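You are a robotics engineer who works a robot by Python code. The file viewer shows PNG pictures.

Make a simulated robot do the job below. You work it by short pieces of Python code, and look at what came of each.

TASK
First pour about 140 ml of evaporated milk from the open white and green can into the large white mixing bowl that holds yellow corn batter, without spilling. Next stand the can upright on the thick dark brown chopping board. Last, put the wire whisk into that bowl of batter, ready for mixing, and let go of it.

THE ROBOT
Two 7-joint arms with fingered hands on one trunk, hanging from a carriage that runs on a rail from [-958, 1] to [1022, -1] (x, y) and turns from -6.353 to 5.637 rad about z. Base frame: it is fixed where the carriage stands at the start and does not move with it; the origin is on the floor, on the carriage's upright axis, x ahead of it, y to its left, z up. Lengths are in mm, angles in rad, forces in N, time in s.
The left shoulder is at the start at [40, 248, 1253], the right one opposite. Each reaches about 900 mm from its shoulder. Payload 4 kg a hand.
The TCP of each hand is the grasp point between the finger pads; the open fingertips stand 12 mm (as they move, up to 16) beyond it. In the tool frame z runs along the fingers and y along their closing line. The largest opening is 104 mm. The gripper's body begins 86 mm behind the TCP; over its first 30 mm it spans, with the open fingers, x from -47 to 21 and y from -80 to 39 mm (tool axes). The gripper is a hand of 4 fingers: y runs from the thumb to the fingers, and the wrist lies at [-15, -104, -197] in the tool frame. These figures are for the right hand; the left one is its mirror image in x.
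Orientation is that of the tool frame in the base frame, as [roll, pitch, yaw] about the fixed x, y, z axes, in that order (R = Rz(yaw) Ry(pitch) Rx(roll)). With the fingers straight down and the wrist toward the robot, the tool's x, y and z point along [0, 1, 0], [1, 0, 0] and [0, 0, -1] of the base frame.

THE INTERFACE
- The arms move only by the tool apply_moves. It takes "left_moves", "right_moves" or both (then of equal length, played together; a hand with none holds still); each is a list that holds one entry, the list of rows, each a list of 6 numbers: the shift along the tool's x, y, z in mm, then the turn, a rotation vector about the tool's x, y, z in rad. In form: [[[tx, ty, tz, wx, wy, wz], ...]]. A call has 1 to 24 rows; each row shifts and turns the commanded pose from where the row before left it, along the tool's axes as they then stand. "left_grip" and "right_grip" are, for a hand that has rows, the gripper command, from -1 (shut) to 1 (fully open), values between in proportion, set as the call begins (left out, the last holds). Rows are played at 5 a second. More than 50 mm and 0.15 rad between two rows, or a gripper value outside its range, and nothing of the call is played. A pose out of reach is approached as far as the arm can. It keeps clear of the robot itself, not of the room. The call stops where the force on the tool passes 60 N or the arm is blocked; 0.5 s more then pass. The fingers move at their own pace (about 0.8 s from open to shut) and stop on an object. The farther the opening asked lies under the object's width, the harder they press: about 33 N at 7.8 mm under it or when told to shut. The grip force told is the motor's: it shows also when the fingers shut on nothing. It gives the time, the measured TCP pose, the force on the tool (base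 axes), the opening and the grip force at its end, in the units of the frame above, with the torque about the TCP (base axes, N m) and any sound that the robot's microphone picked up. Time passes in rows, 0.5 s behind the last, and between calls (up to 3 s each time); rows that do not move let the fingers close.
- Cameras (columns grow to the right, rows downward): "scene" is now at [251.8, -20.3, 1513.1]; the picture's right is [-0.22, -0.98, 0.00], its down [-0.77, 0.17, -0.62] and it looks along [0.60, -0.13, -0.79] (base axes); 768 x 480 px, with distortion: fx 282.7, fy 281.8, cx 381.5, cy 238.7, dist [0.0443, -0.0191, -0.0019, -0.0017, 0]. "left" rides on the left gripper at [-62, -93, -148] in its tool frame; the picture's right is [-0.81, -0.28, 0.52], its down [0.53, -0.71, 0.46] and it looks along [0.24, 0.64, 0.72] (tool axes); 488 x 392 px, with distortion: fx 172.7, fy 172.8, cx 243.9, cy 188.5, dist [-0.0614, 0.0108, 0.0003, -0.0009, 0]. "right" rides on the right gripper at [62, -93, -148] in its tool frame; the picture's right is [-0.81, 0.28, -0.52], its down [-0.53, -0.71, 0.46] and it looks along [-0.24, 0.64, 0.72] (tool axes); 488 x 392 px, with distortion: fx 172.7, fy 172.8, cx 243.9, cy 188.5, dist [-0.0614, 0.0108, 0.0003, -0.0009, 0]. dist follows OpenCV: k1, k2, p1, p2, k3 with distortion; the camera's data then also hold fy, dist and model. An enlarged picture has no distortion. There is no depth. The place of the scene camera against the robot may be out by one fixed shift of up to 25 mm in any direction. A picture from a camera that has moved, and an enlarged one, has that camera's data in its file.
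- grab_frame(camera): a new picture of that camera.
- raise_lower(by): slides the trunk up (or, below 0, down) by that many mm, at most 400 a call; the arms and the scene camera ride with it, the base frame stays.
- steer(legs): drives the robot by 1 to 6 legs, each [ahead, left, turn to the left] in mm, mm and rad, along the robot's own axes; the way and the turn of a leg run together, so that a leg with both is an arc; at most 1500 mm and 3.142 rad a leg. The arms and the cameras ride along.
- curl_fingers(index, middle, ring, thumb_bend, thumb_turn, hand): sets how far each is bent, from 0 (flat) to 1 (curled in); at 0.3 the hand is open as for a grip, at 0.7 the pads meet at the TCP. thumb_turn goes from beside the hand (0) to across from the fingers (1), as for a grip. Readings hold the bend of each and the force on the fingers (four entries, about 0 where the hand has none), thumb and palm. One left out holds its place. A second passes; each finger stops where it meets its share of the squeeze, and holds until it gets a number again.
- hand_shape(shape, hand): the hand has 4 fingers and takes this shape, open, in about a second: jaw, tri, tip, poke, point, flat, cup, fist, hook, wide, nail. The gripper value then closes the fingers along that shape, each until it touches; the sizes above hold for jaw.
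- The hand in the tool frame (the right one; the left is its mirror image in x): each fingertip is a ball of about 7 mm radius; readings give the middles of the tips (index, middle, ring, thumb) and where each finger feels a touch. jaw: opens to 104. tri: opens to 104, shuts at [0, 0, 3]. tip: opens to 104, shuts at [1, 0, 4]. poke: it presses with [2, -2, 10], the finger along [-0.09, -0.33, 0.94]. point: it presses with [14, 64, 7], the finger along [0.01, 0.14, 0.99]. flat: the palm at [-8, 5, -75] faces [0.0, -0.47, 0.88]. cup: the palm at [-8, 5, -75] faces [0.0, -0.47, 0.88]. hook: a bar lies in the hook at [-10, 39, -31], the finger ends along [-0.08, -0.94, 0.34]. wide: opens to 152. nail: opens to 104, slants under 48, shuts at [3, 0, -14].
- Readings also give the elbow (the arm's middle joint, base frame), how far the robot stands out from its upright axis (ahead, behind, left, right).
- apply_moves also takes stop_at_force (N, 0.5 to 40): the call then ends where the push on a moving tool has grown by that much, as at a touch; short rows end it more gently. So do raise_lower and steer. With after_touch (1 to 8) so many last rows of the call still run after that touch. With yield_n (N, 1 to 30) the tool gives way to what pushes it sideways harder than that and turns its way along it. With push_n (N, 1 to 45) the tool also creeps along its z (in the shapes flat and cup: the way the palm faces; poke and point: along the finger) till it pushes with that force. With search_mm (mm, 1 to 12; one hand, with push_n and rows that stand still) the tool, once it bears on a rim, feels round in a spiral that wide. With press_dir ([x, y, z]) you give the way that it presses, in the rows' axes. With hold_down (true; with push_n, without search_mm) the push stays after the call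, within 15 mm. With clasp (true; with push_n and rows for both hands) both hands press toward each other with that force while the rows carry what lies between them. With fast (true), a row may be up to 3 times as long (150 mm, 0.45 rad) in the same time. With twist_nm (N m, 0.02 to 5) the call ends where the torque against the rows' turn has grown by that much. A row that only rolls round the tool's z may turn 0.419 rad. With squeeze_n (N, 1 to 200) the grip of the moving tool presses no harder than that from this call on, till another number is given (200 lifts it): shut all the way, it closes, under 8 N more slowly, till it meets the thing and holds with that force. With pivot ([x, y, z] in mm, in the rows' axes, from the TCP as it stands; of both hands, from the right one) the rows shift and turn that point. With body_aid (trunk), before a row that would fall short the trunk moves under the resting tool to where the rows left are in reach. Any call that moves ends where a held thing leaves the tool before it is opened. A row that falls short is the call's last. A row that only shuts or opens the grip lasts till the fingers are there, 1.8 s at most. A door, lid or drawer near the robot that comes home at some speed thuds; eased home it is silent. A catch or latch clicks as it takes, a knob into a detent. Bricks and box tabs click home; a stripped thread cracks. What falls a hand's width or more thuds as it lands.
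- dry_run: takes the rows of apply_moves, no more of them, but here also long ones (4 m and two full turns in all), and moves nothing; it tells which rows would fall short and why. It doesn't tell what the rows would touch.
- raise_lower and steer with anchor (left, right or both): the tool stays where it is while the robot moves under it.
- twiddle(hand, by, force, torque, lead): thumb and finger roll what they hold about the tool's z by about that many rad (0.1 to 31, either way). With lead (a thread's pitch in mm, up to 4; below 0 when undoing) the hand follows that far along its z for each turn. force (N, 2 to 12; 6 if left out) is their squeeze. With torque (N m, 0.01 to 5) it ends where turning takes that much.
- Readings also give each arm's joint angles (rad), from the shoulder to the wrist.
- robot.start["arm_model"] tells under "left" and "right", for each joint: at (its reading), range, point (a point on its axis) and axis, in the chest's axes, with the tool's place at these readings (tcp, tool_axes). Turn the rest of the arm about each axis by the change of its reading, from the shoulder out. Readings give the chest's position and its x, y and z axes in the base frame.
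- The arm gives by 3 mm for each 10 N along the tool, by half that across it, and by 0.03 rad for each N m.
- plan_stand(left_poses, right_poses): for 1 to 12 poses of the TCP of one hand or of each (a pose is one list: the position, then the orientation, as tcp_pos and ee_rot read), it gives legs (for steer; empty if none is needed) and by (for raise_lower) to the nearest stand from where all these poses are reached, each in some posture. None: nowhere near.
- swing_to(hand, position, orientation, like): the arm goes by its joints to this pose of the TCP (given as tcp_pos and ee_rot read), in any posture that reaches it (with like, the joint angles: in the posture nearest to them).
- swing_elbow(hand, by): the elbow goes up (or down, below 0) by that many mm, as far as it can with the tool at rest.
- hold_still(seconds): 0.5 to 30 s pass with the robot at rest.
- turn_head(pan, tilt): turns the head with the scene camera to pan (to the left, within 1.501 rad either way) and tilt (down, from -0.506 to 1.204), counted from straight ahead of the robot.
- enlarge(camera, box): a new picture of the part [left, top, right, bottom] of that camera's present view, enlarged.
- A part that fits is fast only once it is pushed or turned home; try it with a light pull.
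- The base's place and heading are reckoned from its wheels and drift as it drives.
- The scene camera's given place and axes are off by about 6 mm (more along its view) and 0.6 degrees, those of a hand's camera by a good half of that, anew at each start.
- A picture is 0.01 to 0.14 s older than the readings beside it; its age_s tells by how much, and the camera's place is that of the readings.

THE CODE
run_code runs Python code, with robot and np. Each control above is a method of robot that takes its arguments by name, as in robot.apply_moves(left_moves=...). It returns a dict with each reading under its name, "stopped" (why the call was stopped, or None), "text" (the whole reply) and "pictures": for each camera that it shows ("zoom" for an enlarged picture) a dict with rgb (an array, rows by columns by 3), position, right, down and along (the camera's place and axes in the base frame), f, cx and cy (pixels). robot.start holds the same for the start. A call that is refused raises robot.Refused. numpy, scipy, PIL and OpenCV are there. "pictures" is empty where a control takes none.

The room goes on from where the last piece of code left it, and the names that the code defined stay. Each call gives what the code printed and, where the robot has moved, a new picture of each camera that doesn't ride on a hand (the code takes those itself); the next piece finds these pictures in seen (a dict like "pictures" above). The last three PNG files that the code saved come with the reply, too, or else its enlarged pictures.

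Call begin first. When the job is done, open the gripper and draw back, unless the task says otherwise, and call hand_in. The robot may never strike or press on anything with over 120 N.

Request:
begin()

```text
The code runs in /workdir/runs/start0.
clock: 0.0
left_tcp_pos: [554.9, 15.0, 1177.9]
left_ee_rot: [3.141, 0.001, 1.569]
left_ft_force: [0.2, -0.3, 0.0]
left_ft_torque: [-0.01, 0.02, 0.01]
left_width: 103.8
left_finger_force: 0.0
left_shape: jaw
left_bend: [0.3, 0.3, 0.3, 0.3, 0.97]
left_finger forces: [0.0, 0.0, 0.0, 0.1, 0.0, 0.0]
left_fingertips: [[-5.8, 57.3, 2.7], [11.1, 58.9, 4.6], [28.0, 60.0, -0.5], [0.3, -59.0, 2.2]]
left_joint angles: [1.147, 0.129, -0.747, 1.747, 0.469, -2.011, 0.86]
left_elbow: [346.3, 268.6, 1141.3]
right_tcp_pos: [379.8, -398.6, 1227.5]
right_ee_rot: [3.141, -0.001, 1.57]
right_ft_force: [-0.4, 1.1, -0.4]
right_ft_torque: [0.0, -0.04, -0.03]
right_width: 103.5
right_finger_force: 0.1
right_shape: jaw
right_bend: [0.3, 0.3, 0.3, 0.3, 0.97]
right_finger forces: [0.0, 0.0, 0.1, 0.0, 0.0, 0.1]
right_fingertips: [[6.1, 58.5, 1.9], [-10.9, 59.2, 4.6], [-27.5, 59.5, -0.4], [0.3, -58.1, 1.8]]
right_joint angles: [0.787, 2.128, -0.412, 2.292, 1.871, -1.045, 0.482]
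right_elbow: [-56.1, -528.2, 1386.2]
trunk travel left (down, up): [-375.0, 388.0]
robot x, y, heading: [1.1, 2.7, 0.004]
stands out: [631.0, 127.0, 337.0, 611.0]
chest position: [-0.6, 0.3, 1252.7]
chest axes: [[1.0, 0.0, 0.0], [0.0, 1.0, 0.0], [0.0, 0.0, 1.0]]
head pan, tilt: [-0.218, 0.908]
at 0 s; pictures: scene
```

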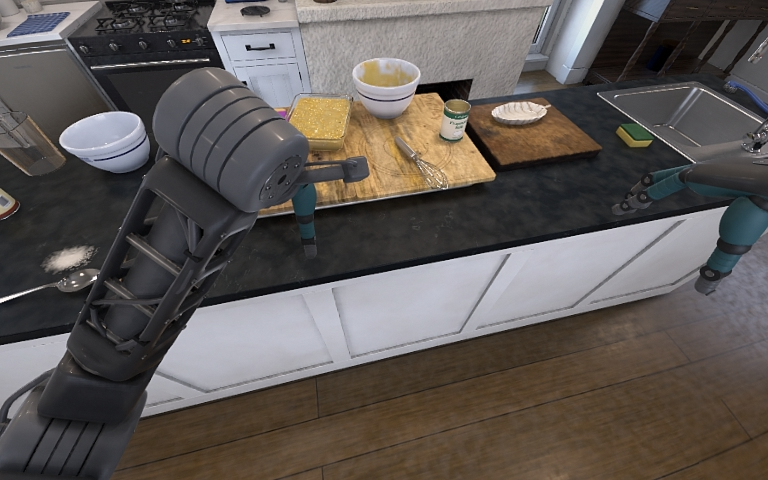

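```python
import json
print(robot.start.keys())
print(robot.start['arm_model'])
print({k:v for k,v in robot.start['pictures']['scene'].items() if k!='rgb'})
r=robot.enlarge(camera='scene',box=[330,40,570,210])
print(r['text'])
print({k:v for k,v in r['pictures']['zoom'].items() if k!='rgb'})
```

```text
dict_keys(['stopped', 'text', 'clock', 'left_tcp_pos', 'left_ee_rot', 'left_ft_force', 'left_ft_torque', 'left_width', 'left_finger_force', 'left_shape', 'left_bend', 'left_finger forces', 'left_fingertips', 'left_joint angles', 'left_elbow', 'right_tcp_pos', 'right_ee_rot', 'right_ft_force', 'right_ft_torque', 'right_width', 'right_finger_force', 'right_shape', 'right_bend', 'right_finger forces', 'right_fingertips', 'right_joint angles', 'right_elbow', 'trunk travel left (down, up)', 'robot x, y, heading', 'stands out', 'chest position', 'chest axes', 'head pan, tilt', 'pictures', 'arm_model'])
{'left': {'at': [1.14738, 0.12915, -0.74683, 1.7476, 0.46932, -2.00975, 0.85957], 'range': [[-1.15192, 2.96706], [-0.40143, 2.56563], [-2.56563, 2.56563], [0.03491, 2.51327], [-2.86234, 2.86234], [-2.00713, 2.00713], [-3.00197, 3.00197]], 'point': [[40.0, 176.5, 0.0], [40.0, 248.3, 0.0], [128.0, 260.8, -39.6], [345.1, 269.3, -112.7], [398.9, 192.4, -43.4], [450.5, 28.5, 122.7], [483.6, 28.5, 78.8]], 'axis': [[0.0, -1.0, 0.0], [0.4108, 0.0, 0.9117], [-0.9041, -0.1288, 0.4074], [-0.1929, -0.7278, -0.6581], [-0.2162, 0.6858, -0.695], [-0.605, -0.6528, -0.456], [-0.6018, -0.0001, 0.7987]], 'slides': [False, False, False, False, False, False, False], 'tcp': [555.0, 13.5, -74.6], 'tool_axes': [[-0.0002, 1.0, 0.0001], [1.0, 0.0002, -0.0001], [-0.0001, 0.0001, -1.0]]}, 'right': {'at': [0.78732, 2.12808, -0.41277, 2.29144, 1.87169, -1.04528, 0.48154], 'range': [[-1.15192, 2.96706], [-0.40143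, 2.56563], [-2.56563, 2.56563], [0.03491, 2.51327], [-2.86234, 2.86234], [-2.00713, 2.00713], [-3.00197, 3.00197]], 'point': [[40.0, -176.5, 0.0], [40.0, -248.3, 0.0], [3.5, -330.9, 36.4], [-54.3, -530.2, 133.7], [57.9, -509.0, 157.5], [276.4, -413.3, 172.0], [309.5, -413.3, 128.1]], 'axis': [[0.0, -1.0, 0.0], [-0.7057, 0.0, -0.7085], [-0.3747, -0.8487, 0.3733], [-0.2677, 0.4845, 0.8328], [0.9142, 0.4006, 0.0608], [0.3698, -0.8863, 0.2787], [0.6018, 0.0, -0.7986]], 'slides': [False, False, False, False, False, False, False], 'tcp': [380.9, -398.3, -25.2], 'tool_axes': [[0.0, 1.0, 0.0], [1.0, 0.0, 0.0], [0.0, 0.0, -1.0]]}}
{'position': array([ 251.8,  -20.3, 1513.1]), 'right': array([-0.216 , -0.9764,  0.    ]), 'down': array([-0.7695,  0.1703, -0.6155]), 'along': array([ 0.601 , -0.133 , -0.7881]), 'f': 282.7, 'cx': 381.5, 'cy': 238.7, 'fy': 281.8, 'dist': array([ 0.0443, -0.0191, -0.0019, -0.0017,  0.    ]), 'model': 'radial', 'age_s': 0.048}
2.87 times; it has an f, cx and cy of its own
{'position': array([ 251.8,  -20.3, 1513.1]), 'right': array([-0.216 , -0.9764,  0.    ]), 'down': array([-0.7695,  0.1703, -0.6155]), 'along': array([ 0.601 , -0.133 , -0.7881]), 'f': 812.3, 'cx': 190.3, 'cy': 560.8, 'age_s': 0.048}
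at 0 s; pictures: 002_zoom.png
```

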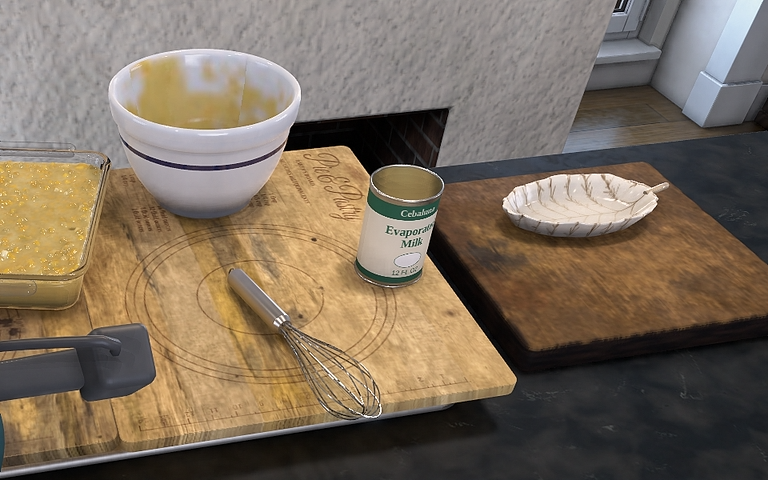

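```python
import cv2, numpy as np
from PIL import Image
from scipy.spatial.transform import Rotation as Rot
np.set_printoptions(precision=3, suppress=True, linewidth=150)
def save(p,name,scale=1):
    im=p['rgb'] if isinstance(p,dict) else p
    if scale!=1: im=cv2.resize(im,None,fx=scale,fy=scale,interpolation=cv2.INTER_CUBIC)
    Image.fromarray(im.astype(np.uint8)).save(name+'.png')
def Kd(p):
    K=np.array([[p['f'],0,p['cx']],[0,p.get('fy',p['f']),p['cy']],[0,0,1.]])
    d=np.array(p.get('dist',np.zeros(5)),float)
    return K,d
def Rc(p): 
    M=np.array([p['right'],p['down'],p['along']],float).T
    U,S,Vt=np.linalg.svd(M); return U@Vt
def ray(p,u,v):
    K,d=Kd(p)
    x=cv2.undistortPointsIter(np.array([[[u,v]]],float),K,d,None,None,(3,50,1e-9))[0,0]
    r=Rc(p)@np.array([x[0],x[1],1.]); return np.array(p['position'],float), r/np.linalg.norm(r)
def onz(p,u,v,z):
    o,r=ray(p,u,v); return o+r*(z-o[2])/r[2]
def proj(p,X):
    K,d=Kd(p); X=np.atleast_2d(np.array(X,float))
    Xc=(X-np.array(p['position']))@Rc(p)
    return cv2.projectPoints(Xc.reshape(-1,1,3),np.zeros(3),np.zeros(3),K,d)[0].reshape(-1,2)
def tri(obs):
    A=np.zeros((3,3));b=np.zeros(3);rs=[]
    for p,u,v in obs:
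        o,r=ray(p,u,v);M=np.eye(3)-np.outer(r,r);A+=M;b+=M@o;rs.append((o,M))
    X=np.linalg.solve(A,b)
    return X,[float(np.linalg.norm(M@(X-o))) for o,M in rs]
def grab(c):
    r=robot.grab_frame(camera=c); return r['pictures'][c]
def zoom(c,box):
    r=robot.enlarge(camera=c,box=[int(b) for b in box]); return r['pictures']['zoom']
S0=robot.start['pictures']['scene']; Z0=r['pictures']['zoom']
L0=grab('left');R0=grab('right')
save(L0,'l',2);save(R0,'r',2)
print({k:v for k,v in L0.items() if k!='rgb'})
print({k:v for k,v in R0.items() if k!='rgb'})
```

```text
{'position': array([ 462.2,  -49.6, 1327.2]), 'right': array([-0.276, -0.81 , -0.517]), 'down': array([-0.713,  0.534, -0.455]), 'along': array([ 0.644,  0.243, -0.725]), 'f': 172.7, 'cx': 243.9, 'cy': 188.5, 'fy': 172.8, 'dist': array([-0.061,  0.011,  0.   , -0.001,  0.   ]), 'model': 'radial', 'age_s': 0.044}
{'position': array([ 288.4, -337. , 1374.6]), 'right': array([ 0.276, -0.81 ,  0.517]), 'down': array([-0.713, -0.533, -0.455]), 'along': array([ 0.644, -0.243, -0.725]), 'f': 172.7, 'cx': 243.9, 'cy': 188.5, 'fy': 172.8, 'dist': array([-0.061,  0.011,  0.   , -0.001,  0.   ]), 'model': 'radial', 'age_s': 0.053}
at 0 s; pictures: l.png, r.png
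```

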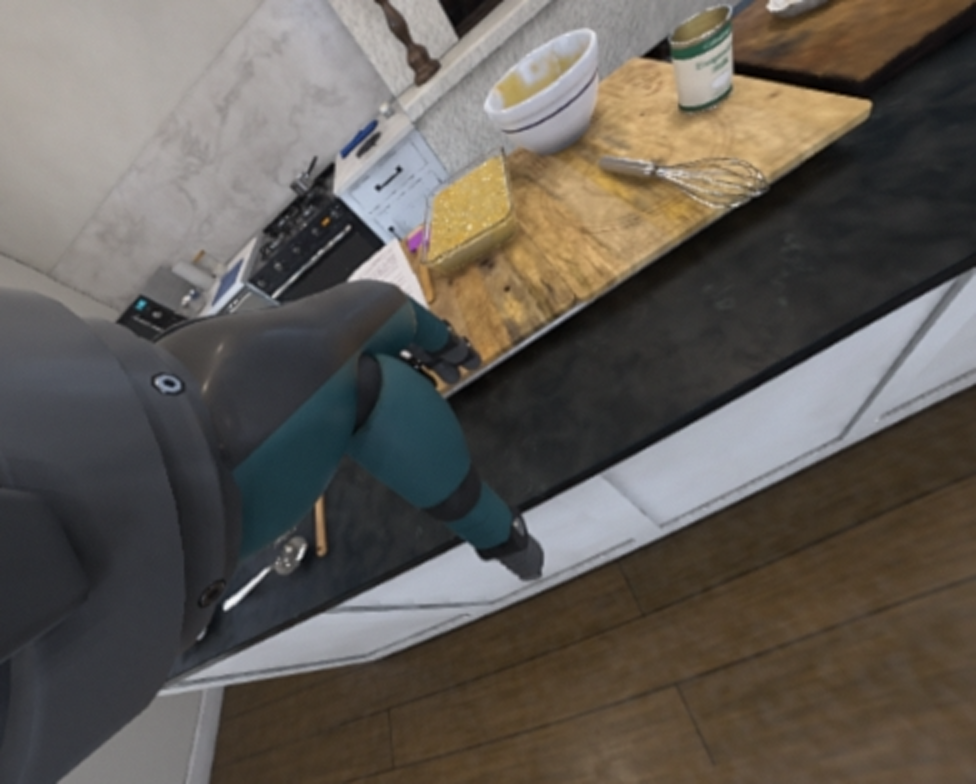

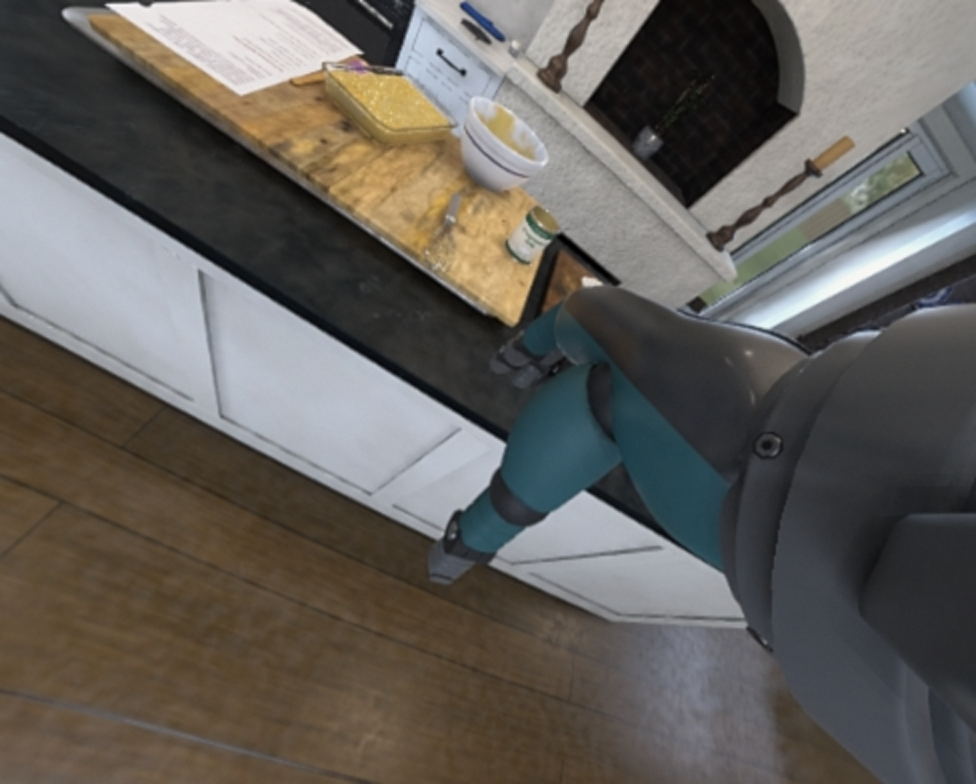

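```python
print(Z0['rgb'].shape)
print('corner',tri([(Z0,516,380),(L0,871/2,104/2),(R0,513/2,322/2)]))
print('can top',tri([(Z0,407,183),(L0,701/2,23/2),(R0,544/2,220/2)]))
print('bowl top',tri([(Z0,204,89),(L0,541/2,73/2),(R0,508/2,131/2)]))
print('whisk end',tri([(Z0,234,272),(L0,603/2,163/2),(R0,458/2,197/2)]))
print('whisk neck',tri([(Z0,281,321),(L0,653/2,169/2),(R0,449/2,222/2)]))
ZL=zoom('left',[230,0,450,130]); ZR=zoom('right',[190,30,330,170]); Z1=zoom('scene',[420,80,500,150])
```

```text
(480, 768, 3)
corner (array([ 795.88 , -476.614,  983.355]), [10.300956913374504, 4.248477226742215, 7.713095918783359])
can top (array([1008.571, -428.624, 1080.112]), [12.951603426723166, 8.043324007776546, 8.775598368993062])
bowl top (array([1209.975, -261.417, 1102.555]), [18.45265870517181, 14.96545607330295, 7.446905794970792])
whisk end (array([1035.973, -254.408,  983.508]), [13.434746457598854, 10.28774317589511, 4.788024406553966])
whisk neck (array([ 919.394, -275.203,  995.636]), [14.586765249596558, 9.52235856879943, 8.292444167369409])
at 0 s; pictures: 005_zoom.png, 006_zoom.png, 007_zoom.png
```

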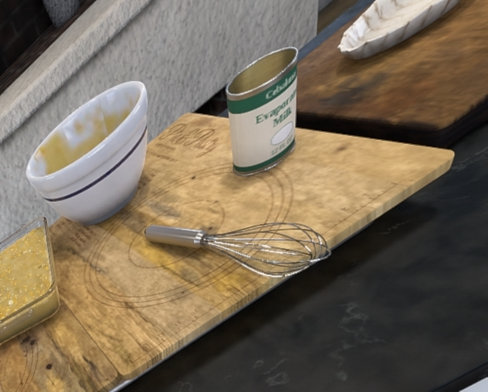

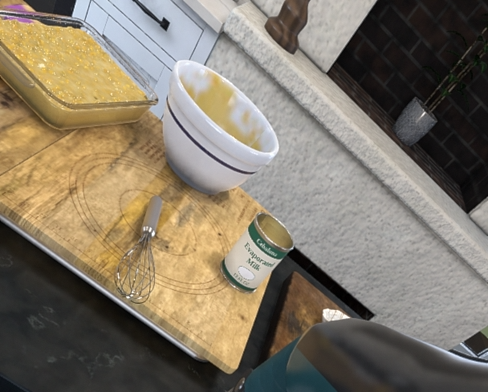

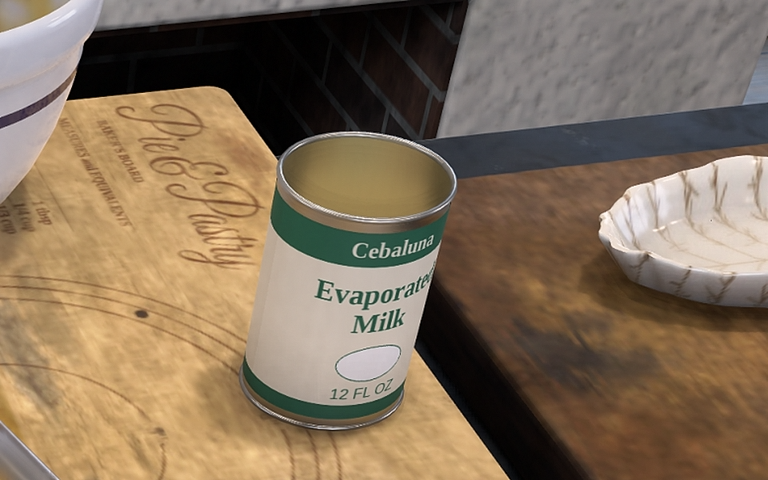

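```python
ST={'r':robot.start}
def upd(r):
    if 'right_tcp_pos' in r: ST['r']=r
    return r
def pose(h,r=None):
    r=r or ST['r']
    return np.array(r[h+'_tcp_pos'],float), Rot.from_euler('xyz',r[h+'_ee_rot']).as_matrix()
def eul(R): return Rot.from_matrix(R).as_euler('xyz').tolist()
def brief(r,h=None):
    print('t',r.get('clock'),'stopped',r.get('stopped'),'base',r.get('robot x, y, heading'),'chest',r.get('chest position'))
    for k in ([h] if h else ['left','right']):
        print(' ',k,r[k+'_tcp_pos'],r[k+'_ee_rot'],'F',r[k+'_ft_force'],'T',r[k+'_ft_torque'],'w',r[k+'_width'],'ff',r[k+'_finger_force'],'\n     q',r[k+'_joint angles'],'elb',r[k+'_elbow'])
    for k in r:
        if 'sound' in k or 'heard' in k: print(k,r[k])
def rows_between(p0,R0,p1,R1,step=40,astep=0.12,n=None):
    rv=Rot.from_matrix(R0.T@R1).as_rotvec()
    if n is None: n=max(1,int(np.ceil(max(np.linalg.norm(p1-p0)/step,np.linalg.norm(rv)/astep))))
    rows=[];R=R0.copy()
    for i in range(n):
        rows.append(list(R.T@((p1-p0)/n))+list(rv/n)); R=R@Rot.from_rotvec(rv/n).as_matrix()
    return [[float(x) for x in r] for r in rows]
def rows_path(p0,R0,poses):
    rows=[]
    for p,R in poses:
        rows.append([float(x) for x in list(R0.T@(np.array(p)-p0))+list(Rot.from_matrix(R0.T@R).as_rotvec())]);p0,R0=np.array(p),R
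    return rows
def play(h,rows,grip=None,**kw):
    for i in range(0,len(rows),24):
        a={h+'_moves':[rows[i:i+24]]}
        if grip is not None: a[h+'_grip']=grip
        r=upd(robot.apply_moves(**a,**kw))
        if r['stopped']: print('STOPPED',r['stopped']);break
    return r
def goto(h,p=None,R=None,step=40,astep=0.12,grip=None,n=None,**kw):
    p0,R0=pose(h)
    p=p0 if p is None else np.array(p,float); R=R0 if R is None else R
    return play(h,rows_between(p0,R0,p,R,step,astep,n),grip,**kw)
def dry(h,poses):
    p0,R0=pose(h)
    r=robot.dry_run(**{h+'_moves':[rows_path(p0,R0,poses)]}); print(r['text']); return r
r=upd(robot.turn_head(pan=0.0,tilt=1.2)); print(r['text'])
A=grab('scene');save(A,'a')
r=upd(robot.turn_head(pan=-1.0,tilt=0.3))
A=grab('scene');save(A,'b')
r=upd(robot.turn_head(pan=0,tilt=-0.2))
A=grab('scene');save(A,'c')
r=upd(robot.turn_head(pan=-0.35,tilt=0.7))
```

```text
clock: 1.2
left_tcp_pos: [554.9, 15.1, 1177.9]
left_ee_rot: [3.141, 0.001, 1.569]
left_ft_force: [-1.8, 0.0, 0.2]
left_ft_torque: [-0.02, 0.0, 0.0]
left_width: 103.8
left_finger_force: 0.0
left_shape: jaw
left_bend: [0.3, 0.3, 0.3, 0.3, 0.97]
left_finger forces: [0.0, 0.1, 0.0, 0.1, 0.1, 0.0]
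left_fingertips: [[-5.8, 57.3, 2.7], [11.1, 58.9, 4.6], [28.0, 60.0, -0.5], [0.3, -59.0, 2.2]]
left_joint angles: [1.147, 0.129, -0.747, 1.747, 0.469, -2.011, 0.86]
left_elbow: [346.3, 268.6, 1141.3]
right_tcp_pos: [379.8, -398.6, 1227.5]
right_ee_rot: [3.141, -0.001, 1.57]
right_ft_force: [-0.2, 0.2, 0.1]
right_ft_torque: [-0.03, 0.0, -0.01]
right_width: 103.5
right_finger_force: 0.1
right_shape: jaw
right_bend: [0.3, 0.3, 0.3, 0.3, 0.97]
right_finger forces: [0.0, 0.0, 0.1, 0.0, 0.0, 0.0]
right_fingertips: [[6.1, 58.5, 1.9], [-10.9, 59.2, 4.6], [-27.5, 59.5, -0.4], [0.3, -58.1, 1.8]]
right_joint angles: [0.787, 2.128, -0.412, 2.292, 1.871, -1.045, 0.482]
right_elbow: [-56.1, -528.2, 1386.2]
trunk travel left (down, up): [-375.0, 388.0]
robot x, y, heading: [1.1, 2.7, 0.004]
stands out: [631.0, 127.0, 337.0, 611.0]
chest position: [-0.6, 0.3, 1252.7]
chest axes: [[1.0, 0.0, 0.0], [0.0, 1.0, 0.0], [0.0, 0.0, 1.0]]
head pan, tilt: [0.0, 1.201]
at 6 s; pictures: scene, a.png, b.png, c.png
```

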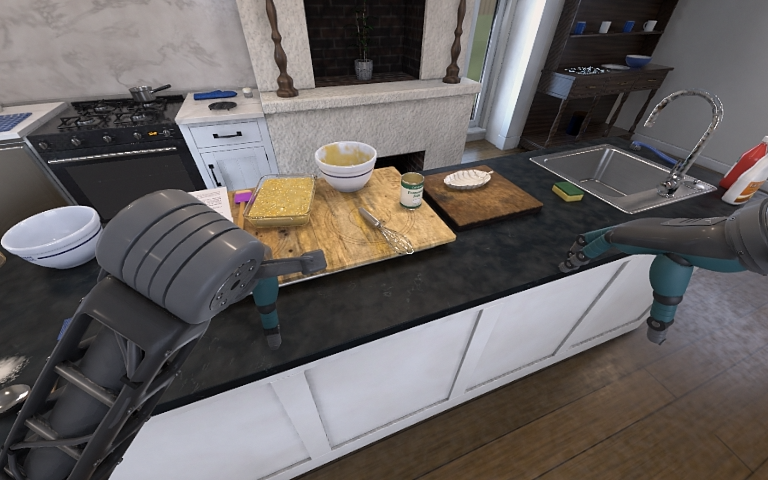

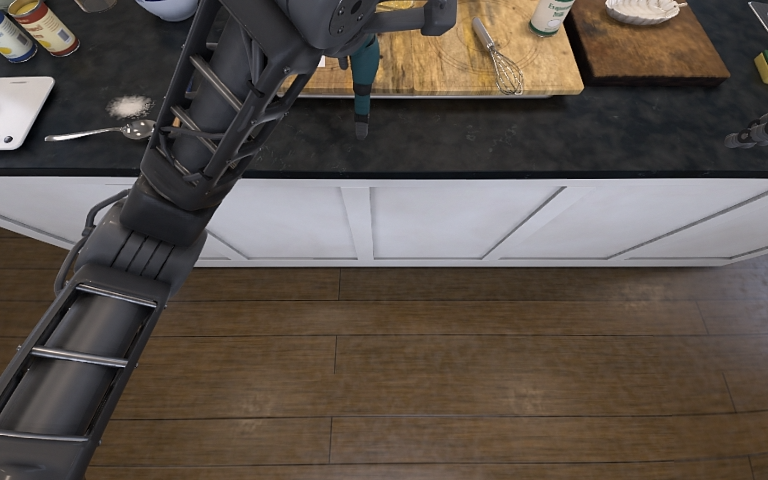

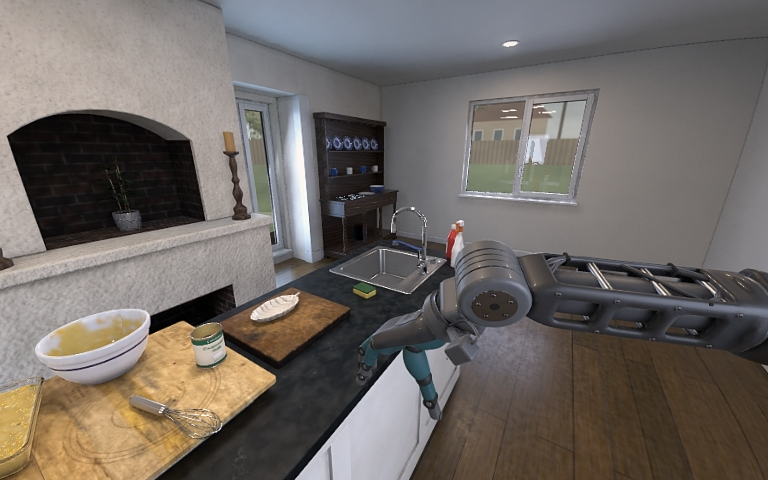

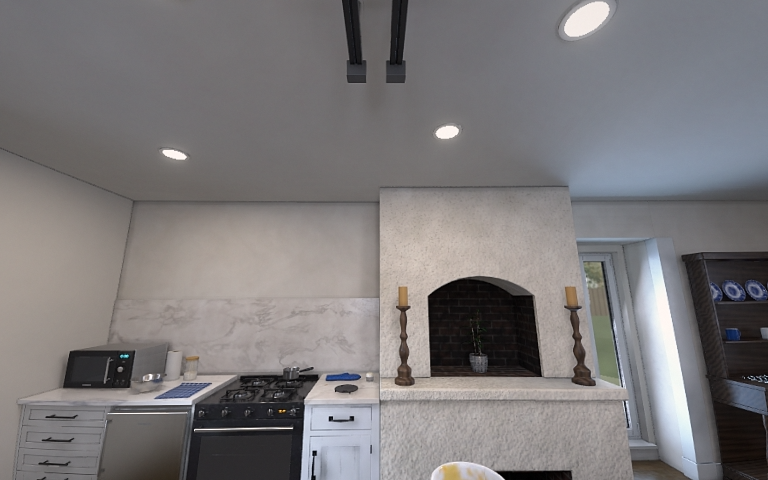

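```python
AM=robot.start['arm_model']
def fk(h,q,chest=None,axes=None,full=False):
    m=AM[h];R=np.eye(3);t=np.zeros(3);pts=[];axs=[]
    for i in range(7):
        p=np.array(m['point'][i]);a=np.array(m['axis'][i]);a=a/np.linalg.norm(a)
        pts.append(R@p+t);axs.append(R@a)
        Ri=Rot.from_rotvec(a*(q[i]-m['at'][i])).as_matrix()
        t=R@(p-Ri@p)+t;R=R@Ri
    tcp=R@np.array(m['tcp'])+t;Rt=R@np.array(m['tool_axes']).T
    c=np.array(ST['r']['chest position'] if chest is None else chest,float)
    Ax=np.array(ST['r']['chest axes']).T if axes is None else axes
    if full: return Ax@tcp+c,Ax@Rt,[Ax@p+c for p in pts],[Ax@a for a in axs]
    return Ax@tcp+c,Ax@Rt
for h in ['left','right']:
    print(fk(h,ST['r'][h+'_joint angles'],full=True))
r=upd(robot.raise_lower(by=200));brief(r)
S1=grab('scene')
r=upd(robot.steer(legs=[[400,0,0]]));brief(r)
r=upd(robot.turn_head(pan=-0.6,tilt=1.0))
S2=grab('scene');L2=grab('left');R2=grab('right');save(L2,'l',2);save(R2,'r',2)
```

```text
(array([ 554.338,   14.01 , 1177.68 ]), array([[-0.002,  1.   , -0.002],
       [ 1.   ,  0.002,  0.001],
       [ 0.001, -0.002, -1.   ]]), [array([  39.4,  176.8, 1252.7]), array([  39.4,  248.6, 1252.7]), array([ 127.387,  261.086, 1213.066]), array([ 344.459,  269.548, 1139.879]), array([ 398.332,  192.643, 1209.118]), array([ 450.102,   28.719, 1375.141]), array([ 483.139,   28.796, 1331.193])], [array([ 0., -1.,  0.]), array([0.411, 0.   , 0.912]), array([-0.904, -0.129,  0.408]), array([-0.193, -0.728, -0.658]), array([-0.217,  0.686, -0.695]), array([-0.605, -0.653, -0.456]), array([-0.601, -0.002,  0.8  ])])
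(array([ 380.364, -397.793, 1227.562]), array([[-0.   ,  1.   ,  0.001],
       [ 1.   ,  0.   , -0.001],
       [-0.001,  0.001, -1.   ]]), [array([  39.4, -176.2, 1252.7]), array([  39.4, -248. , 1252.7]), array([   2.916, -330.604, 1289.107]), array([ -54.848, -529.901, 1386.434]), array([  57.334, -508.601, 1410.233]), array([ 275.755, -412.719, 1424.71 ]), array([ 308.881, -412.731, 1380.829])], [array([ 0., -1.,  0.]), array([-0.706,  0.   , -0.708]), array([-0.375, -0.849,  0.373]), array([-0.268,  0.485,  0.833]), array([0.914, 0.401, 0.061]), array([ 0.37 , -0.886,  0.28 ]), array([ 0.602, -0.   , -0.798])])
t 9.1 stopped None base [1.1, 2.7, 0.004] chest [-0.3, 0.1, 1453.5]
  left [554.9, 12.4, 1378.5] [3.141, 0.001, 1.569] F [-0.7, 0.1, -0.2] T [0.02, 0.0, -0.01] w 103.8 ff 0.0 
     q [1.147, 0.129, -0.747, 1.747, 0.468, -2.009, 0.859] elb [345.5, 270.8, 1343.2]
  right [381.3, -398.9, 1427.8] [3.141, -0.001, 1.57] F [-0.2, 0.3, -0.5] T [0.01, 0.0, -0.02] w 103.5 ff 0.1 
     q [0.789, 2.128, -0.414, 2.292, 1.871, -1.045, 0.482] elb [-52.5, -531.3, 1584.6]
t 11.9 stopped None base [401.3, 3.1, -0.004] chest [400.8, 0.1, 1452.4]
  left [955.0, 10.9, 1378.8] [-3.141, 0.0, 1.568] F [-0.7, 0.3, 0.3] T [0.01, 0.0, -0.01] w 103.8 ff 0.1 
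     q [1.147, 0.127, -0.747, 1.747, 0.469, -2.011, 0.859] elb [747.3, 269.0, 1341.0]
  right [778.4, -400.2, 1427.0] [3.141, 0.001, 1.568] F [-0.3, -0.2, 0.0] T [0.01, 0.01, 0.03] w 103.5 ff 0.1 
     q [0.789, 2.128, -0.414, 2.292, 1.871, -1.047, 0.482] elb [344.3, -532.9, 1586.7]
at 13 s; pictures: scene, l.png, r.png
```

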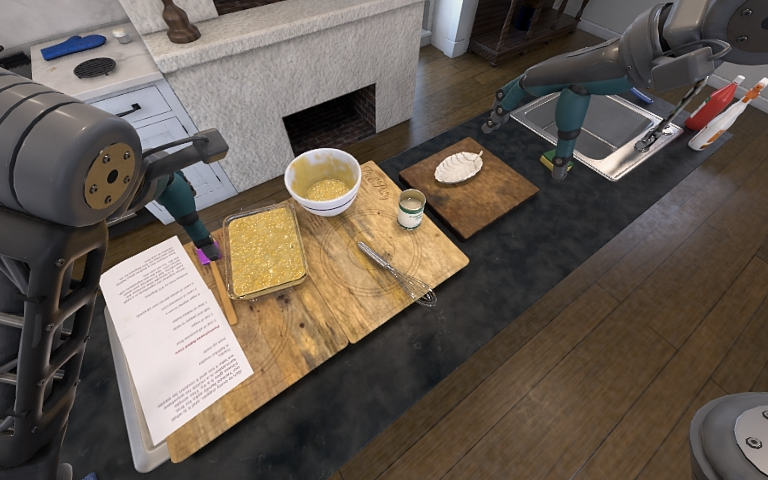

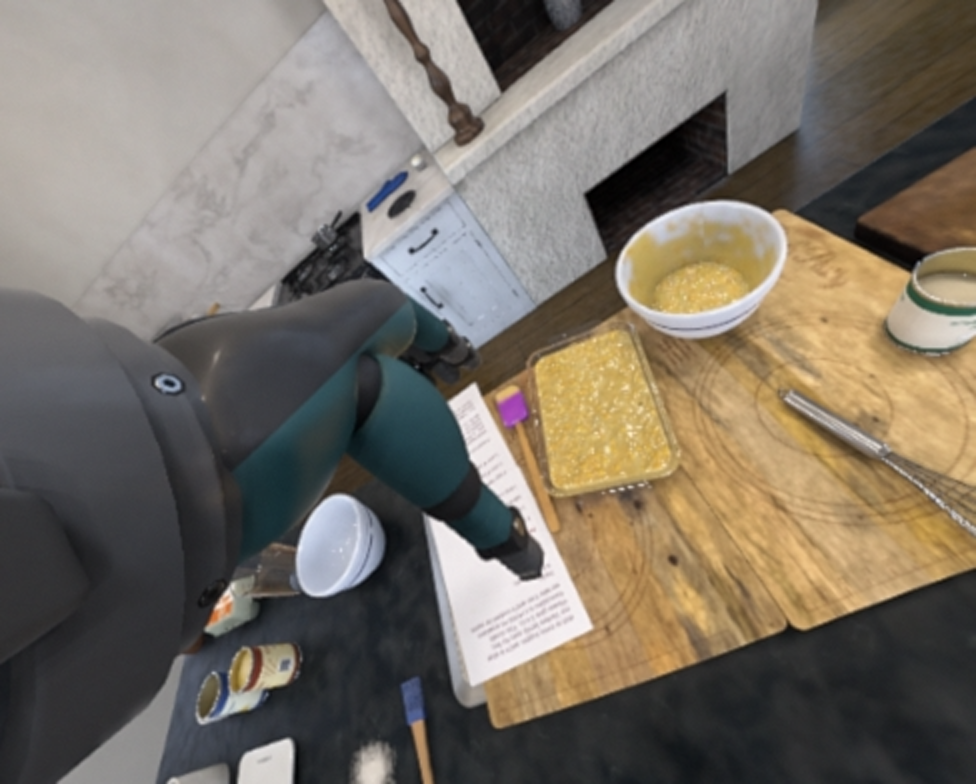

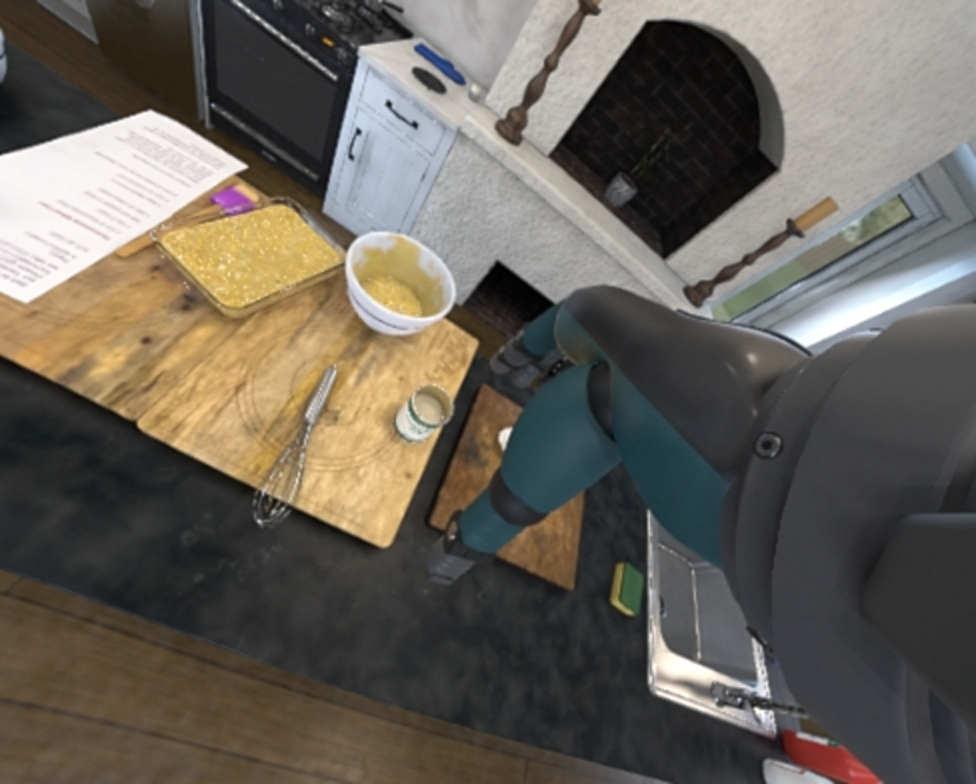

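```python
Z2c=zoom('scene',[370,178,454,238]); Z2b=zoom('scene',[260,135,400,225]); Z2w=zoom('scene',[330,220,490,320])
```

```text
at 13 s; pictures: 024_zoom.png, 025_zoom.png, 026_zoom.png
```

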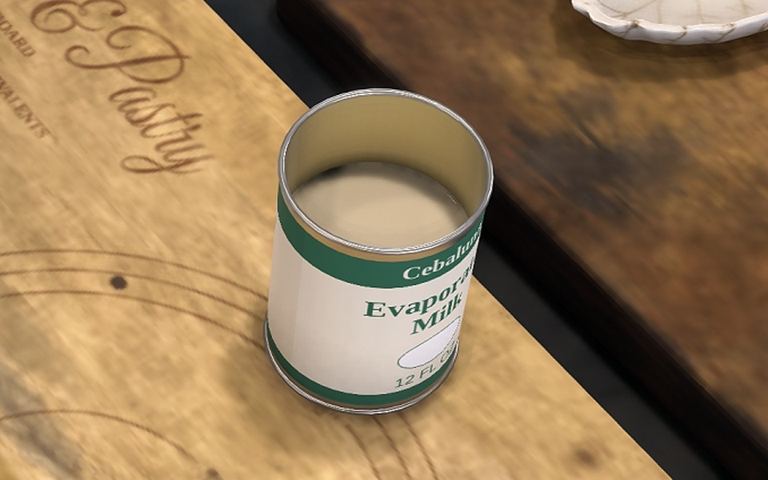

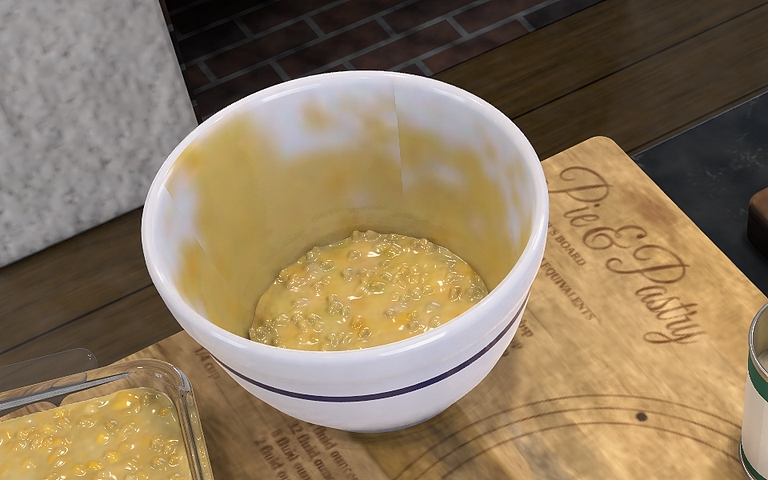

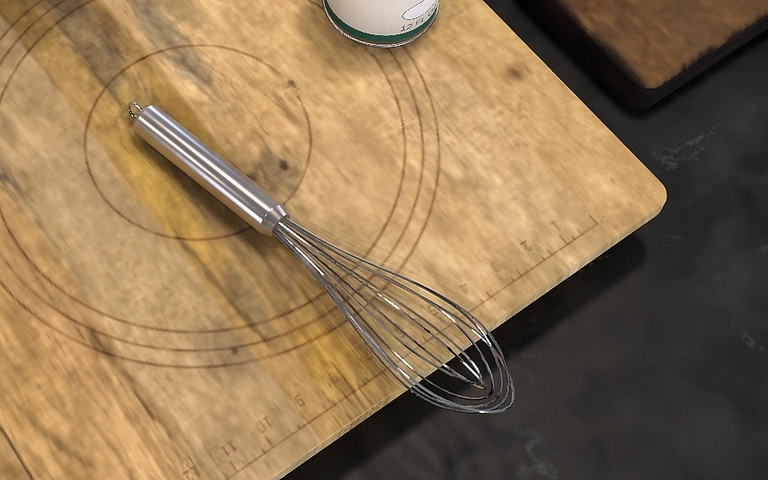

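```python
R2c=zoom('right',[175,180,250,240]); R2b=zoom('right',[160,105,245,175]); L2b=zoom('left',[295,85,410,180])
```

```text
at 13 s; pictures: 027_zoom.png, 028_zoom.png, 029_zoom.png
```

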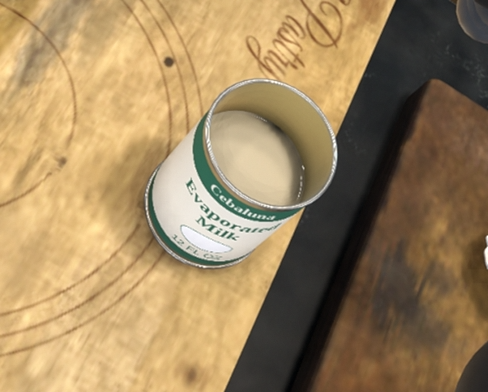

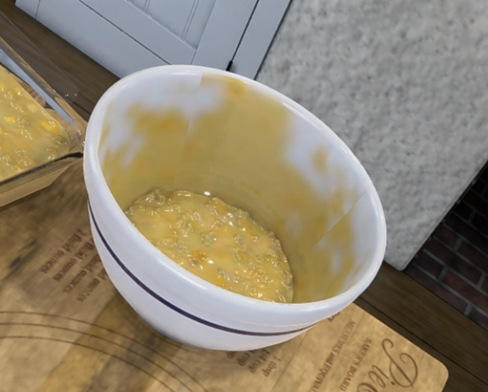

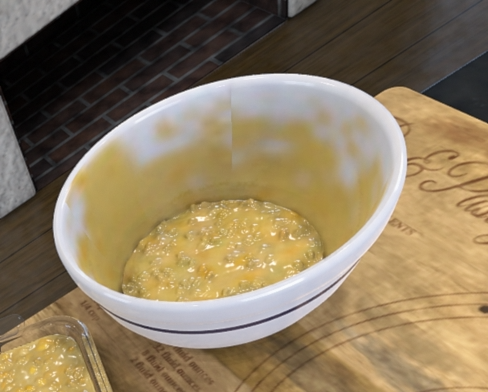

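```python
from scipy.optimize import least_squares
print('dot',tri([(Z2c,119,283),(Z1,142,314)]),tri([(R2c,168,62),(L2b,484,309)]))
print('knot',tri([(Z2c,213,473),(Z1,162,431)]), tri([(Z2w,283,164),(R2c,62,161)]))
circ={'cantop':[(Z2c,'s',[(278,165),(385,89),(494,178),(392,254),(300,120),(470,125),(300,217),(470,226)]),
               (R2c,'r',[(204,130),(255,78),(337,160),(288,209),(222,178),(318,108)]),
               (Z1,'s',[(277,170),(355,132),(457,182),(385,223),(310,208),(420,145)])],
      'bowltop':[(Z2b,'s',[(141,228),(365,70),(549,205),(330,362),(200,123),(490,105),(200,325),(480,315)]),
               (R2b,'r',[(84,145),(178,65),(386,230),(290,313),(300,105),(150,257)]),
               (L2b,'l',[(53,225),(280,74),(407,158),(180,313),(130,119),(340,261)])]}
pts={'dot':[(Z2c,'s',119,283),(Z1,'s',142,314),(R2c,'r',168,62),(L2b,'l',484,309),(Z2b,'s',641,416)],
     'knot':[(Z2c,'s',213,473),(Z1,'s',162,431),(Z2w,'s',283,164),(R2c,'r',62,161)]}
def adj(p,k,x):
    o={'s':0,'r':6,'l':12}[k];q=dict(p);R=Rc(p)
    q['position']=np.array(p['position'])+(x[o:o+3] if k=='s' else R@x[o:o+3])
    R=R@Rot.from_rotvec(x[o+3:o+6]).as_matrix();q['right'],q['down'],q['along']=R.T
    return q
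th=np.linspace(0,2*np.pi,721)
def cpts(c): return np.c_[c[0]+c[3]*np.cos(th),c[1]+c[3]*np.sin(th),0*th+c[2]]
def cdist(q,c,uv):
    P=proj(q,cpts(c));out=[]
    for u in uv:
        d=np.linalg.norm(P[:-1]-u,axis=1);i=d.argmin();t=P[(i+1)%720]-P[i-1 if i>0 else 719];t/=np.linalg.norm(t)
        e=np.array(u)-P[i];out.append(t[0]*e[1]-t[1]*e[0])
    return np.array(out)
def res(x):
    e=[];i=18
    for n,ob in circ.items():
        for p,k,uv in ob: e+=list(cdist(adj(p,k,x),x[i:i+4],uv)/p['f']/0.002)
        i+=4
    for n,ob in pts.items():
        for p,k,u,v in ob: e+=list((proj(adj(p,k,x),x[i:i+3])[0]-[u,v])/p['f']/0.002)
        i+=3
    e+=list(x[0:3]/14)+list(x[3:6]/0.007)+list(x[6:9]/3)+list(x[9:12]/0.004)+list(x[12:15]/3)+list(x[15:18]/0.004)
    return np.array(e)
x0=np.r_[np.zeros(18),1008,-428,1080,37,1200,-260,1100,105,1080,-380,975,980,-350,975]
sol=least_squares(res,x0,x_scale=np.r_[[5,5,5,.005,.005,.005]*3,[5]*14]);X=sol.x
print(X[:18].reshape(3,6));print(X[18:26].reshape(2,4));print(X[26:].reshape(-1,3));print(np.round(sol.fun,1))
```

```text
dot (array([1095.136, -359.07 ,  986.552]), [1.3250418004552373, 1.325041800455244]) (array([1087.873, -371.262,  975.384]), [1.4763082979434359, 1.4763082979431752])
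knot (array([1000.65 , -338.111,  985.102]), [0.9441477375956155, 0.9441477375957001]) (array([1028.431, -347.526,  864.253]), [17.43671827168106, 17.43671827168106])
[[  3.545  -9.022 -34.83    0.011   0.007  -0.002]
 [  0.556  -2.892  -2.635  -0.003  -0.004   0.002]
 [  2.249   0.658   0.62   -0.     -0.001   0.004]]
[[1016.365 -433.343 1067.738   38.426]
 [1211.286 -264.693 1104.023  107.887]]
[[1085.859 -368.681  977.445]
 [ 988.403 -341.35   966.429]]
[ -0.5   1.6   0.   -1.9   0.4   1.1  -1.7  -1.5   1.3   0.   -0.2   0.8   0.8  -1.    0.5   0.   -1.    0.7   1.   -0.2  -1.5   0.3  -0.4  -0.2
  -0.1  -0.4  -2.1  -0.2   1.3   0.6   0.6   1.    0.7   1.   -0.    0.4  -0.8   0.8   0.   -0.3   0.4   1.7   1.3  -2.2   1.3  -0.3  -0.8   0.2
   0.6   2.   -0.9   8.9  -2.1   4.    2.2 -21.2  -5.4   2.6   0.3  -0.6  -2.5   1.6   1.   -0.3   0.2  -1.   -0.9  -0.7  -1.    0.4   0.7   0.2
   0.2  -0.1  -0.3   0.9]
at 13 s; pictures: none, as the robot has not moved
```

```python
pts['knot']=[(Z2c,'s',213,473),(Z1,'s',162,431),(Z2w,'s',283,164)]
sol=least_squares(res,x0,x_scale=np.r_[[5,5,5,.005,.005,.005]*3,[5]*14]);X=sol.x
print(X[:18].reshape(3,6));print(X[18:26].reshape(2,4));print(X[26:].reshape(-1,3));print(np.round(sol.fun,1))
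can=X[18:22].copy();bowl=X[22:26].copy()
def fitz(obs,cx,cy,r,z0,fitr=False):
    f=lambda v:np.concatenate([cdist(adj(p,k,X),[cx,cy,v[0],v[1] if fitr else r],uv) for p,k,uv in obs])
    s=least_squares(f,[z0,r] if fitr else [z0]);return s.x,np.round(s.fun,1)
print('bottom',fitz([(Z2c,'s',[(264,337),(290,387),(365,414),(430,398)])],can[0],can[1],can[3],970))
print('bottom',fitz([(R2c,'r',[(145,205),(165,250),(210,268)])],can[0],can[1],can[3],970))
print('bottom',fitz([(Z1,'s',[(260,410),(335,430),(385,420)])],can[0],can[1],can[3],970))
print('milk',fitz([(Z2c,'s',[(300,185),(335,166),(375,161),(425,172),(460,202)])],can[0],can[1],can[3]-2,1030))
print('milk',fitz([(R2c,'r',[(235,110),(270,122),(295,148),(303,180)])],can[0],can[1],can[3]-2,1030))
print('batter',fitz([(Z2b,'s',[(250,325),(280,272),(340,240),(420,238),(470,265),(487,290)]),(L2b,'l',[(122,280),(150,232),(240,199),(300,215),(324,250)])],bowl[0],bowl[1],65,1010,True))
```

```text
[[ -4.155  -8.429 -15.322   0.002   0.005  -0.005]
 [  0.294  -0.798   0.393   0.      0.      0.001]
 [ -0.29    0.453  -0.731  -0.001  -0.001   0.002]]
[[1012.179 -434.114 1074.986   38.253]
 [1218.239 -266.865 1098.783  110.04 ]]
[[1087.629 -370.524  975.939]
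 [ 957.84  -324.78   999.219]]
[ -0.6   0.4   0.8  -0.2  -0.6   0.6  -0.7   0.1   0.1   0.1   0.2  -0.1  -0.5  -0.4   1.4   0.5  -1.2   0.1   0.8   0.1   0.    0.1  -0.1   0.2
   0.5  -0.5  -0.9   0.1   0.2  -0.    0.1   0.2   0.5   0.4  -0.6   0.6  -0.3   0.7  -0.2  -0.2  -0.6   0.    1.3  -0.1   0.   -0.2   0.    0.1
  -0.4   0.3   0.3  14.2  -4.1   0.7   3.4 -16.   -0.3  -0.6  -1.1   0.2   0.8  -0.8   0.1  -0.3   0.1   0.1   0.1   0.2  -0.1   0.2  -0.2  -0.2
  -0.2   0.4]
bottom (array([977.459]), array([-2.9, -1.5, -0.8,  3.9]))
bottom (array([977.608]), array([-0.6,  0.8, -0.5]))
bottom (array([975.928]), array([ 3. , -1.1, -2. ]))
milk (array([1038.874]), array([-2.1, -1.4, -0.5,  2.1,  1.8]))
milk (array([1036.072]), array([ 1.1, -0.2, -0.1, -0.7]))
batter (array([1004.922,   71.929]), array([ 1.4,  0.2, -0.6, -0.3, -0.9, -1.4, -0.1,  0.2,  1. ,  0.1,  0.4]))
at 13 s; pictures: none, as the robot has not moved
```

```python
pts['knot']=[(Z2c,'s',213,473),(Z1,'s',162,431),(Z2w,'s',292,85),(R2c,'r',62,161)]
sol=least_squares(res,x0,x_scale=np.r_[[5,5,5,.005,.005,.005]*3,[5]*14]);X=sol.x
print(X[:18].reshape(3,6));print(X[18:26].reshape(2,4));print(X[26:].reshape(-1,3));print(np.round(sol.fun,1))
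can=X[18:22].copy();bowl=X[22:26].copy()
print('bottom',fitz([(Z2c,'s',[(264,337),(290,387),(365,414),(430,398)])],can[0],can[1],can[3],970))
print('bottom',fitz([(R2c,'r',[(145,205),(165,250),(210,268)])],can[0],can[1],can[3],970))
print('bottom',fitz([(Z1,'s',[(260,410),(335,430),(385,420)])],can[0],can[1],can[3],970))
print('milk',fitz([(Z2c,'s',[(300,185),(335,166),(375,161),(425,172),(460,202)])],can[0],can[1],can[3]-2,1030))
print('milk',fitz([(R2c,'r',[(235,110),(270,122),(295,148),(303,180)])],can[0],can[1],can[3]-2,1030))
a=lambda p,k='s':adj(p,k,X)
print('whisk end',tri([(a(Z0),236,275),(a(Z2w),143,116),(a(ZL,'l'),147,233),(a(ZR,'r'),158,199)]))
print('whisk neck',tri([(a(Z0),283,324),(a(Z2w),280,226),(a(ZL,'l'),207,239),(a(ZR,'r'),148,235)]))
print('whisk tip',tri([(a(Z0),365,412),(a(Z2w),502,404),(a(ZL,'l'),329,252),(a(ZR,'r'),131,301)]))
print('dark corner',tri([(a(Z0),531,352),(a(Z2w),648,90),(a(R2,'r'),429/2,521/2)]))
Z2d=zoom('scene',[380,125,560,245])
```

```text
[[ -0.257  -6.703 -12.98   -0.003   0.008   0.   ]
 [  0.437  -0.372  -0.011  -0.      0.      0.001]
 [ -0.372   0.421  -0.264  -0.001  -0.001   0.002]]
[[1012.836 -434.956 1072.706   38.339]
 [1219.604 -267.177 1097.115  110.299]]
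[[1088.861 -371.414  972.869]
 [ 992.923 -348.899  972.938]]
[-0.1  0.   0.3  0.  -0.5  0.  -0.1  0.   0.1  0.2  0.3 -0.  -0.5 -0.3  0.4  0.2 -0.3  0.1  0.4  0.2  0.1  0.  -0.2 -0.2  0.5 -0.6 -1.2 -0.3  0.4
 -0.1  0.1  0.4  0.4  0.6 -0.4  0.5 -0.3  0.7 -0.2 -0.1 -0.2 -0.2  0.3 -0.1  0.1 -0.1 -0.   0.3  0.1  0.   0.   0.3 -0.1 -0.  -0.2 -0.7 -0.2  0.3
 -0.  -0.5 -0.9 -0.4  1.1  0.1  0.1 -0.1 -0.  -0.1  0.1  0.4 -0.1  0.1 -0.1 -0.2 -0.3  0.5]
bottom (array([973.071]), array([-0.9, -0.6, -1.2,  2.7]))
bottom (array([974.726]), array([-0.7,  0.8, -0.4]))
bottom (array([973.34]), array([ 1.1, -1. , -0.1]))
milk (array([1035.322]), array([-0.6, -0.7, -0.6,  1.3,  0.5]))
milk (array([1033.817]), array([ 1. , -0.2, -0.1, -0.7]))
whisk end (array([1016.947, -254.335,  989.285]), [2.1944776813950466, 0.25923605252145826, 1.423363015111564, 1.850653517763917])
whisk neck (array([ 905.449, -278.282,  996.871]), [3.647426511929449, 1.5194081205121852, 4.308295501462276, 0.8622281472602054])
whisk tip (array([ 751.911, -311.218, 1006.313]), [6.938030118988802, 2.3245965566690763, 6.135278054571374, 4.152143789822151])
dark corner (array([ 870.198, -547.851,  946.167]), [1.3193764841035074, 1.0569892831486947, 2.3431058123922903])
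at 13 s; pictures: 030_zoom.png
```

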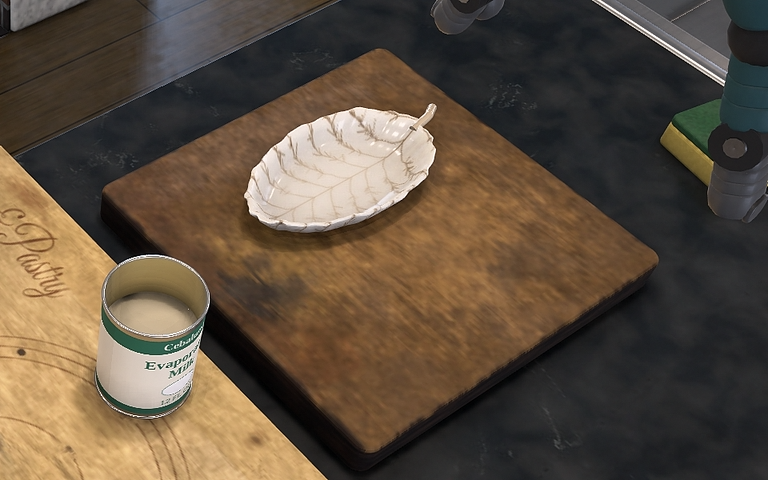

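```python
print('dark c2',tri([(a(Z2d),659,260),(a(R2,'r'),575/2,588/2)]),tri([(a(Z2d),104,188),(a(R2c,'r'),434,80),(a(L2,'l'),857/2,220/2)]))
for n,uv in dict(c1=(366,454),c2=(659,260),c3=(381,48),c4=(103,188)).items(): print(n,onz(a(Z2d),*uv,946))
for uv in [(246,200),(290,228),(360,215),(435,160),(432,105),(350,108),(290,135)]: print('leaf',onz(a(Z2d),*uv,970))
for n,(p,uv) in dict(pc1=(Z2w,(668,198)),pc2=(Z2b,(603,136)),pe=(Z2w,(275,478))).items(): print(n,onz(a(p),*uv,973))
for uv in [(222,217),(296,202),(309,277),(228,299)]: print('dish',onz(a(S2),*uv,1025))
print('counter edge',onz(a(S2),330,478,905),onz(a(S2),720,155,905))
```

```text
dark c2 (array([ 880.557, -925.345,  925.643]), [2.948284918500333, 2.948284918500645]) (array([1215.151, -549.964,  949.507]), [0.5199391556585152, 0.46404006037107637, 0.26659485615761996])
c1 [ 870.207 -547.626  946.   ]
c2 [ 870.938 -901.832  946.   ]
c3 [1217.368 -902.727  946.   ]
c4 [1218.717 -552.162  946.   ]
leaf [1116.523 -631.221  970.   ]
leaf [1069.33  -640.646  970.   ]
leaf [1046.158 -701.462  970.   ]
leaf [1057.473 -805.414  970.   ]
leaf [1111.405 -856.772  970.   ]
leaf [1152.164 -790.098  970.   ]
leaf [1156.641 -718.946  970.   ]
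pc1 [ 797.823 -486.556  973.   ]
pc2 [1301.976 -486.801  973.   ]
pe [ 795.34  -195.045  973.   ]
dish [1299.73    31.552 1025.   ]
dish [1232.617 -167.215 1025.   ]
dish [ 987.25   -84.737 1025.   ]
dish [1045.927  101.19  1025.   ]
counter edge [607.444  84.897 905.   ] [  590.591 -1692.531   905.   ]
at 13 s; pictures: none, as the robot has not moved
```

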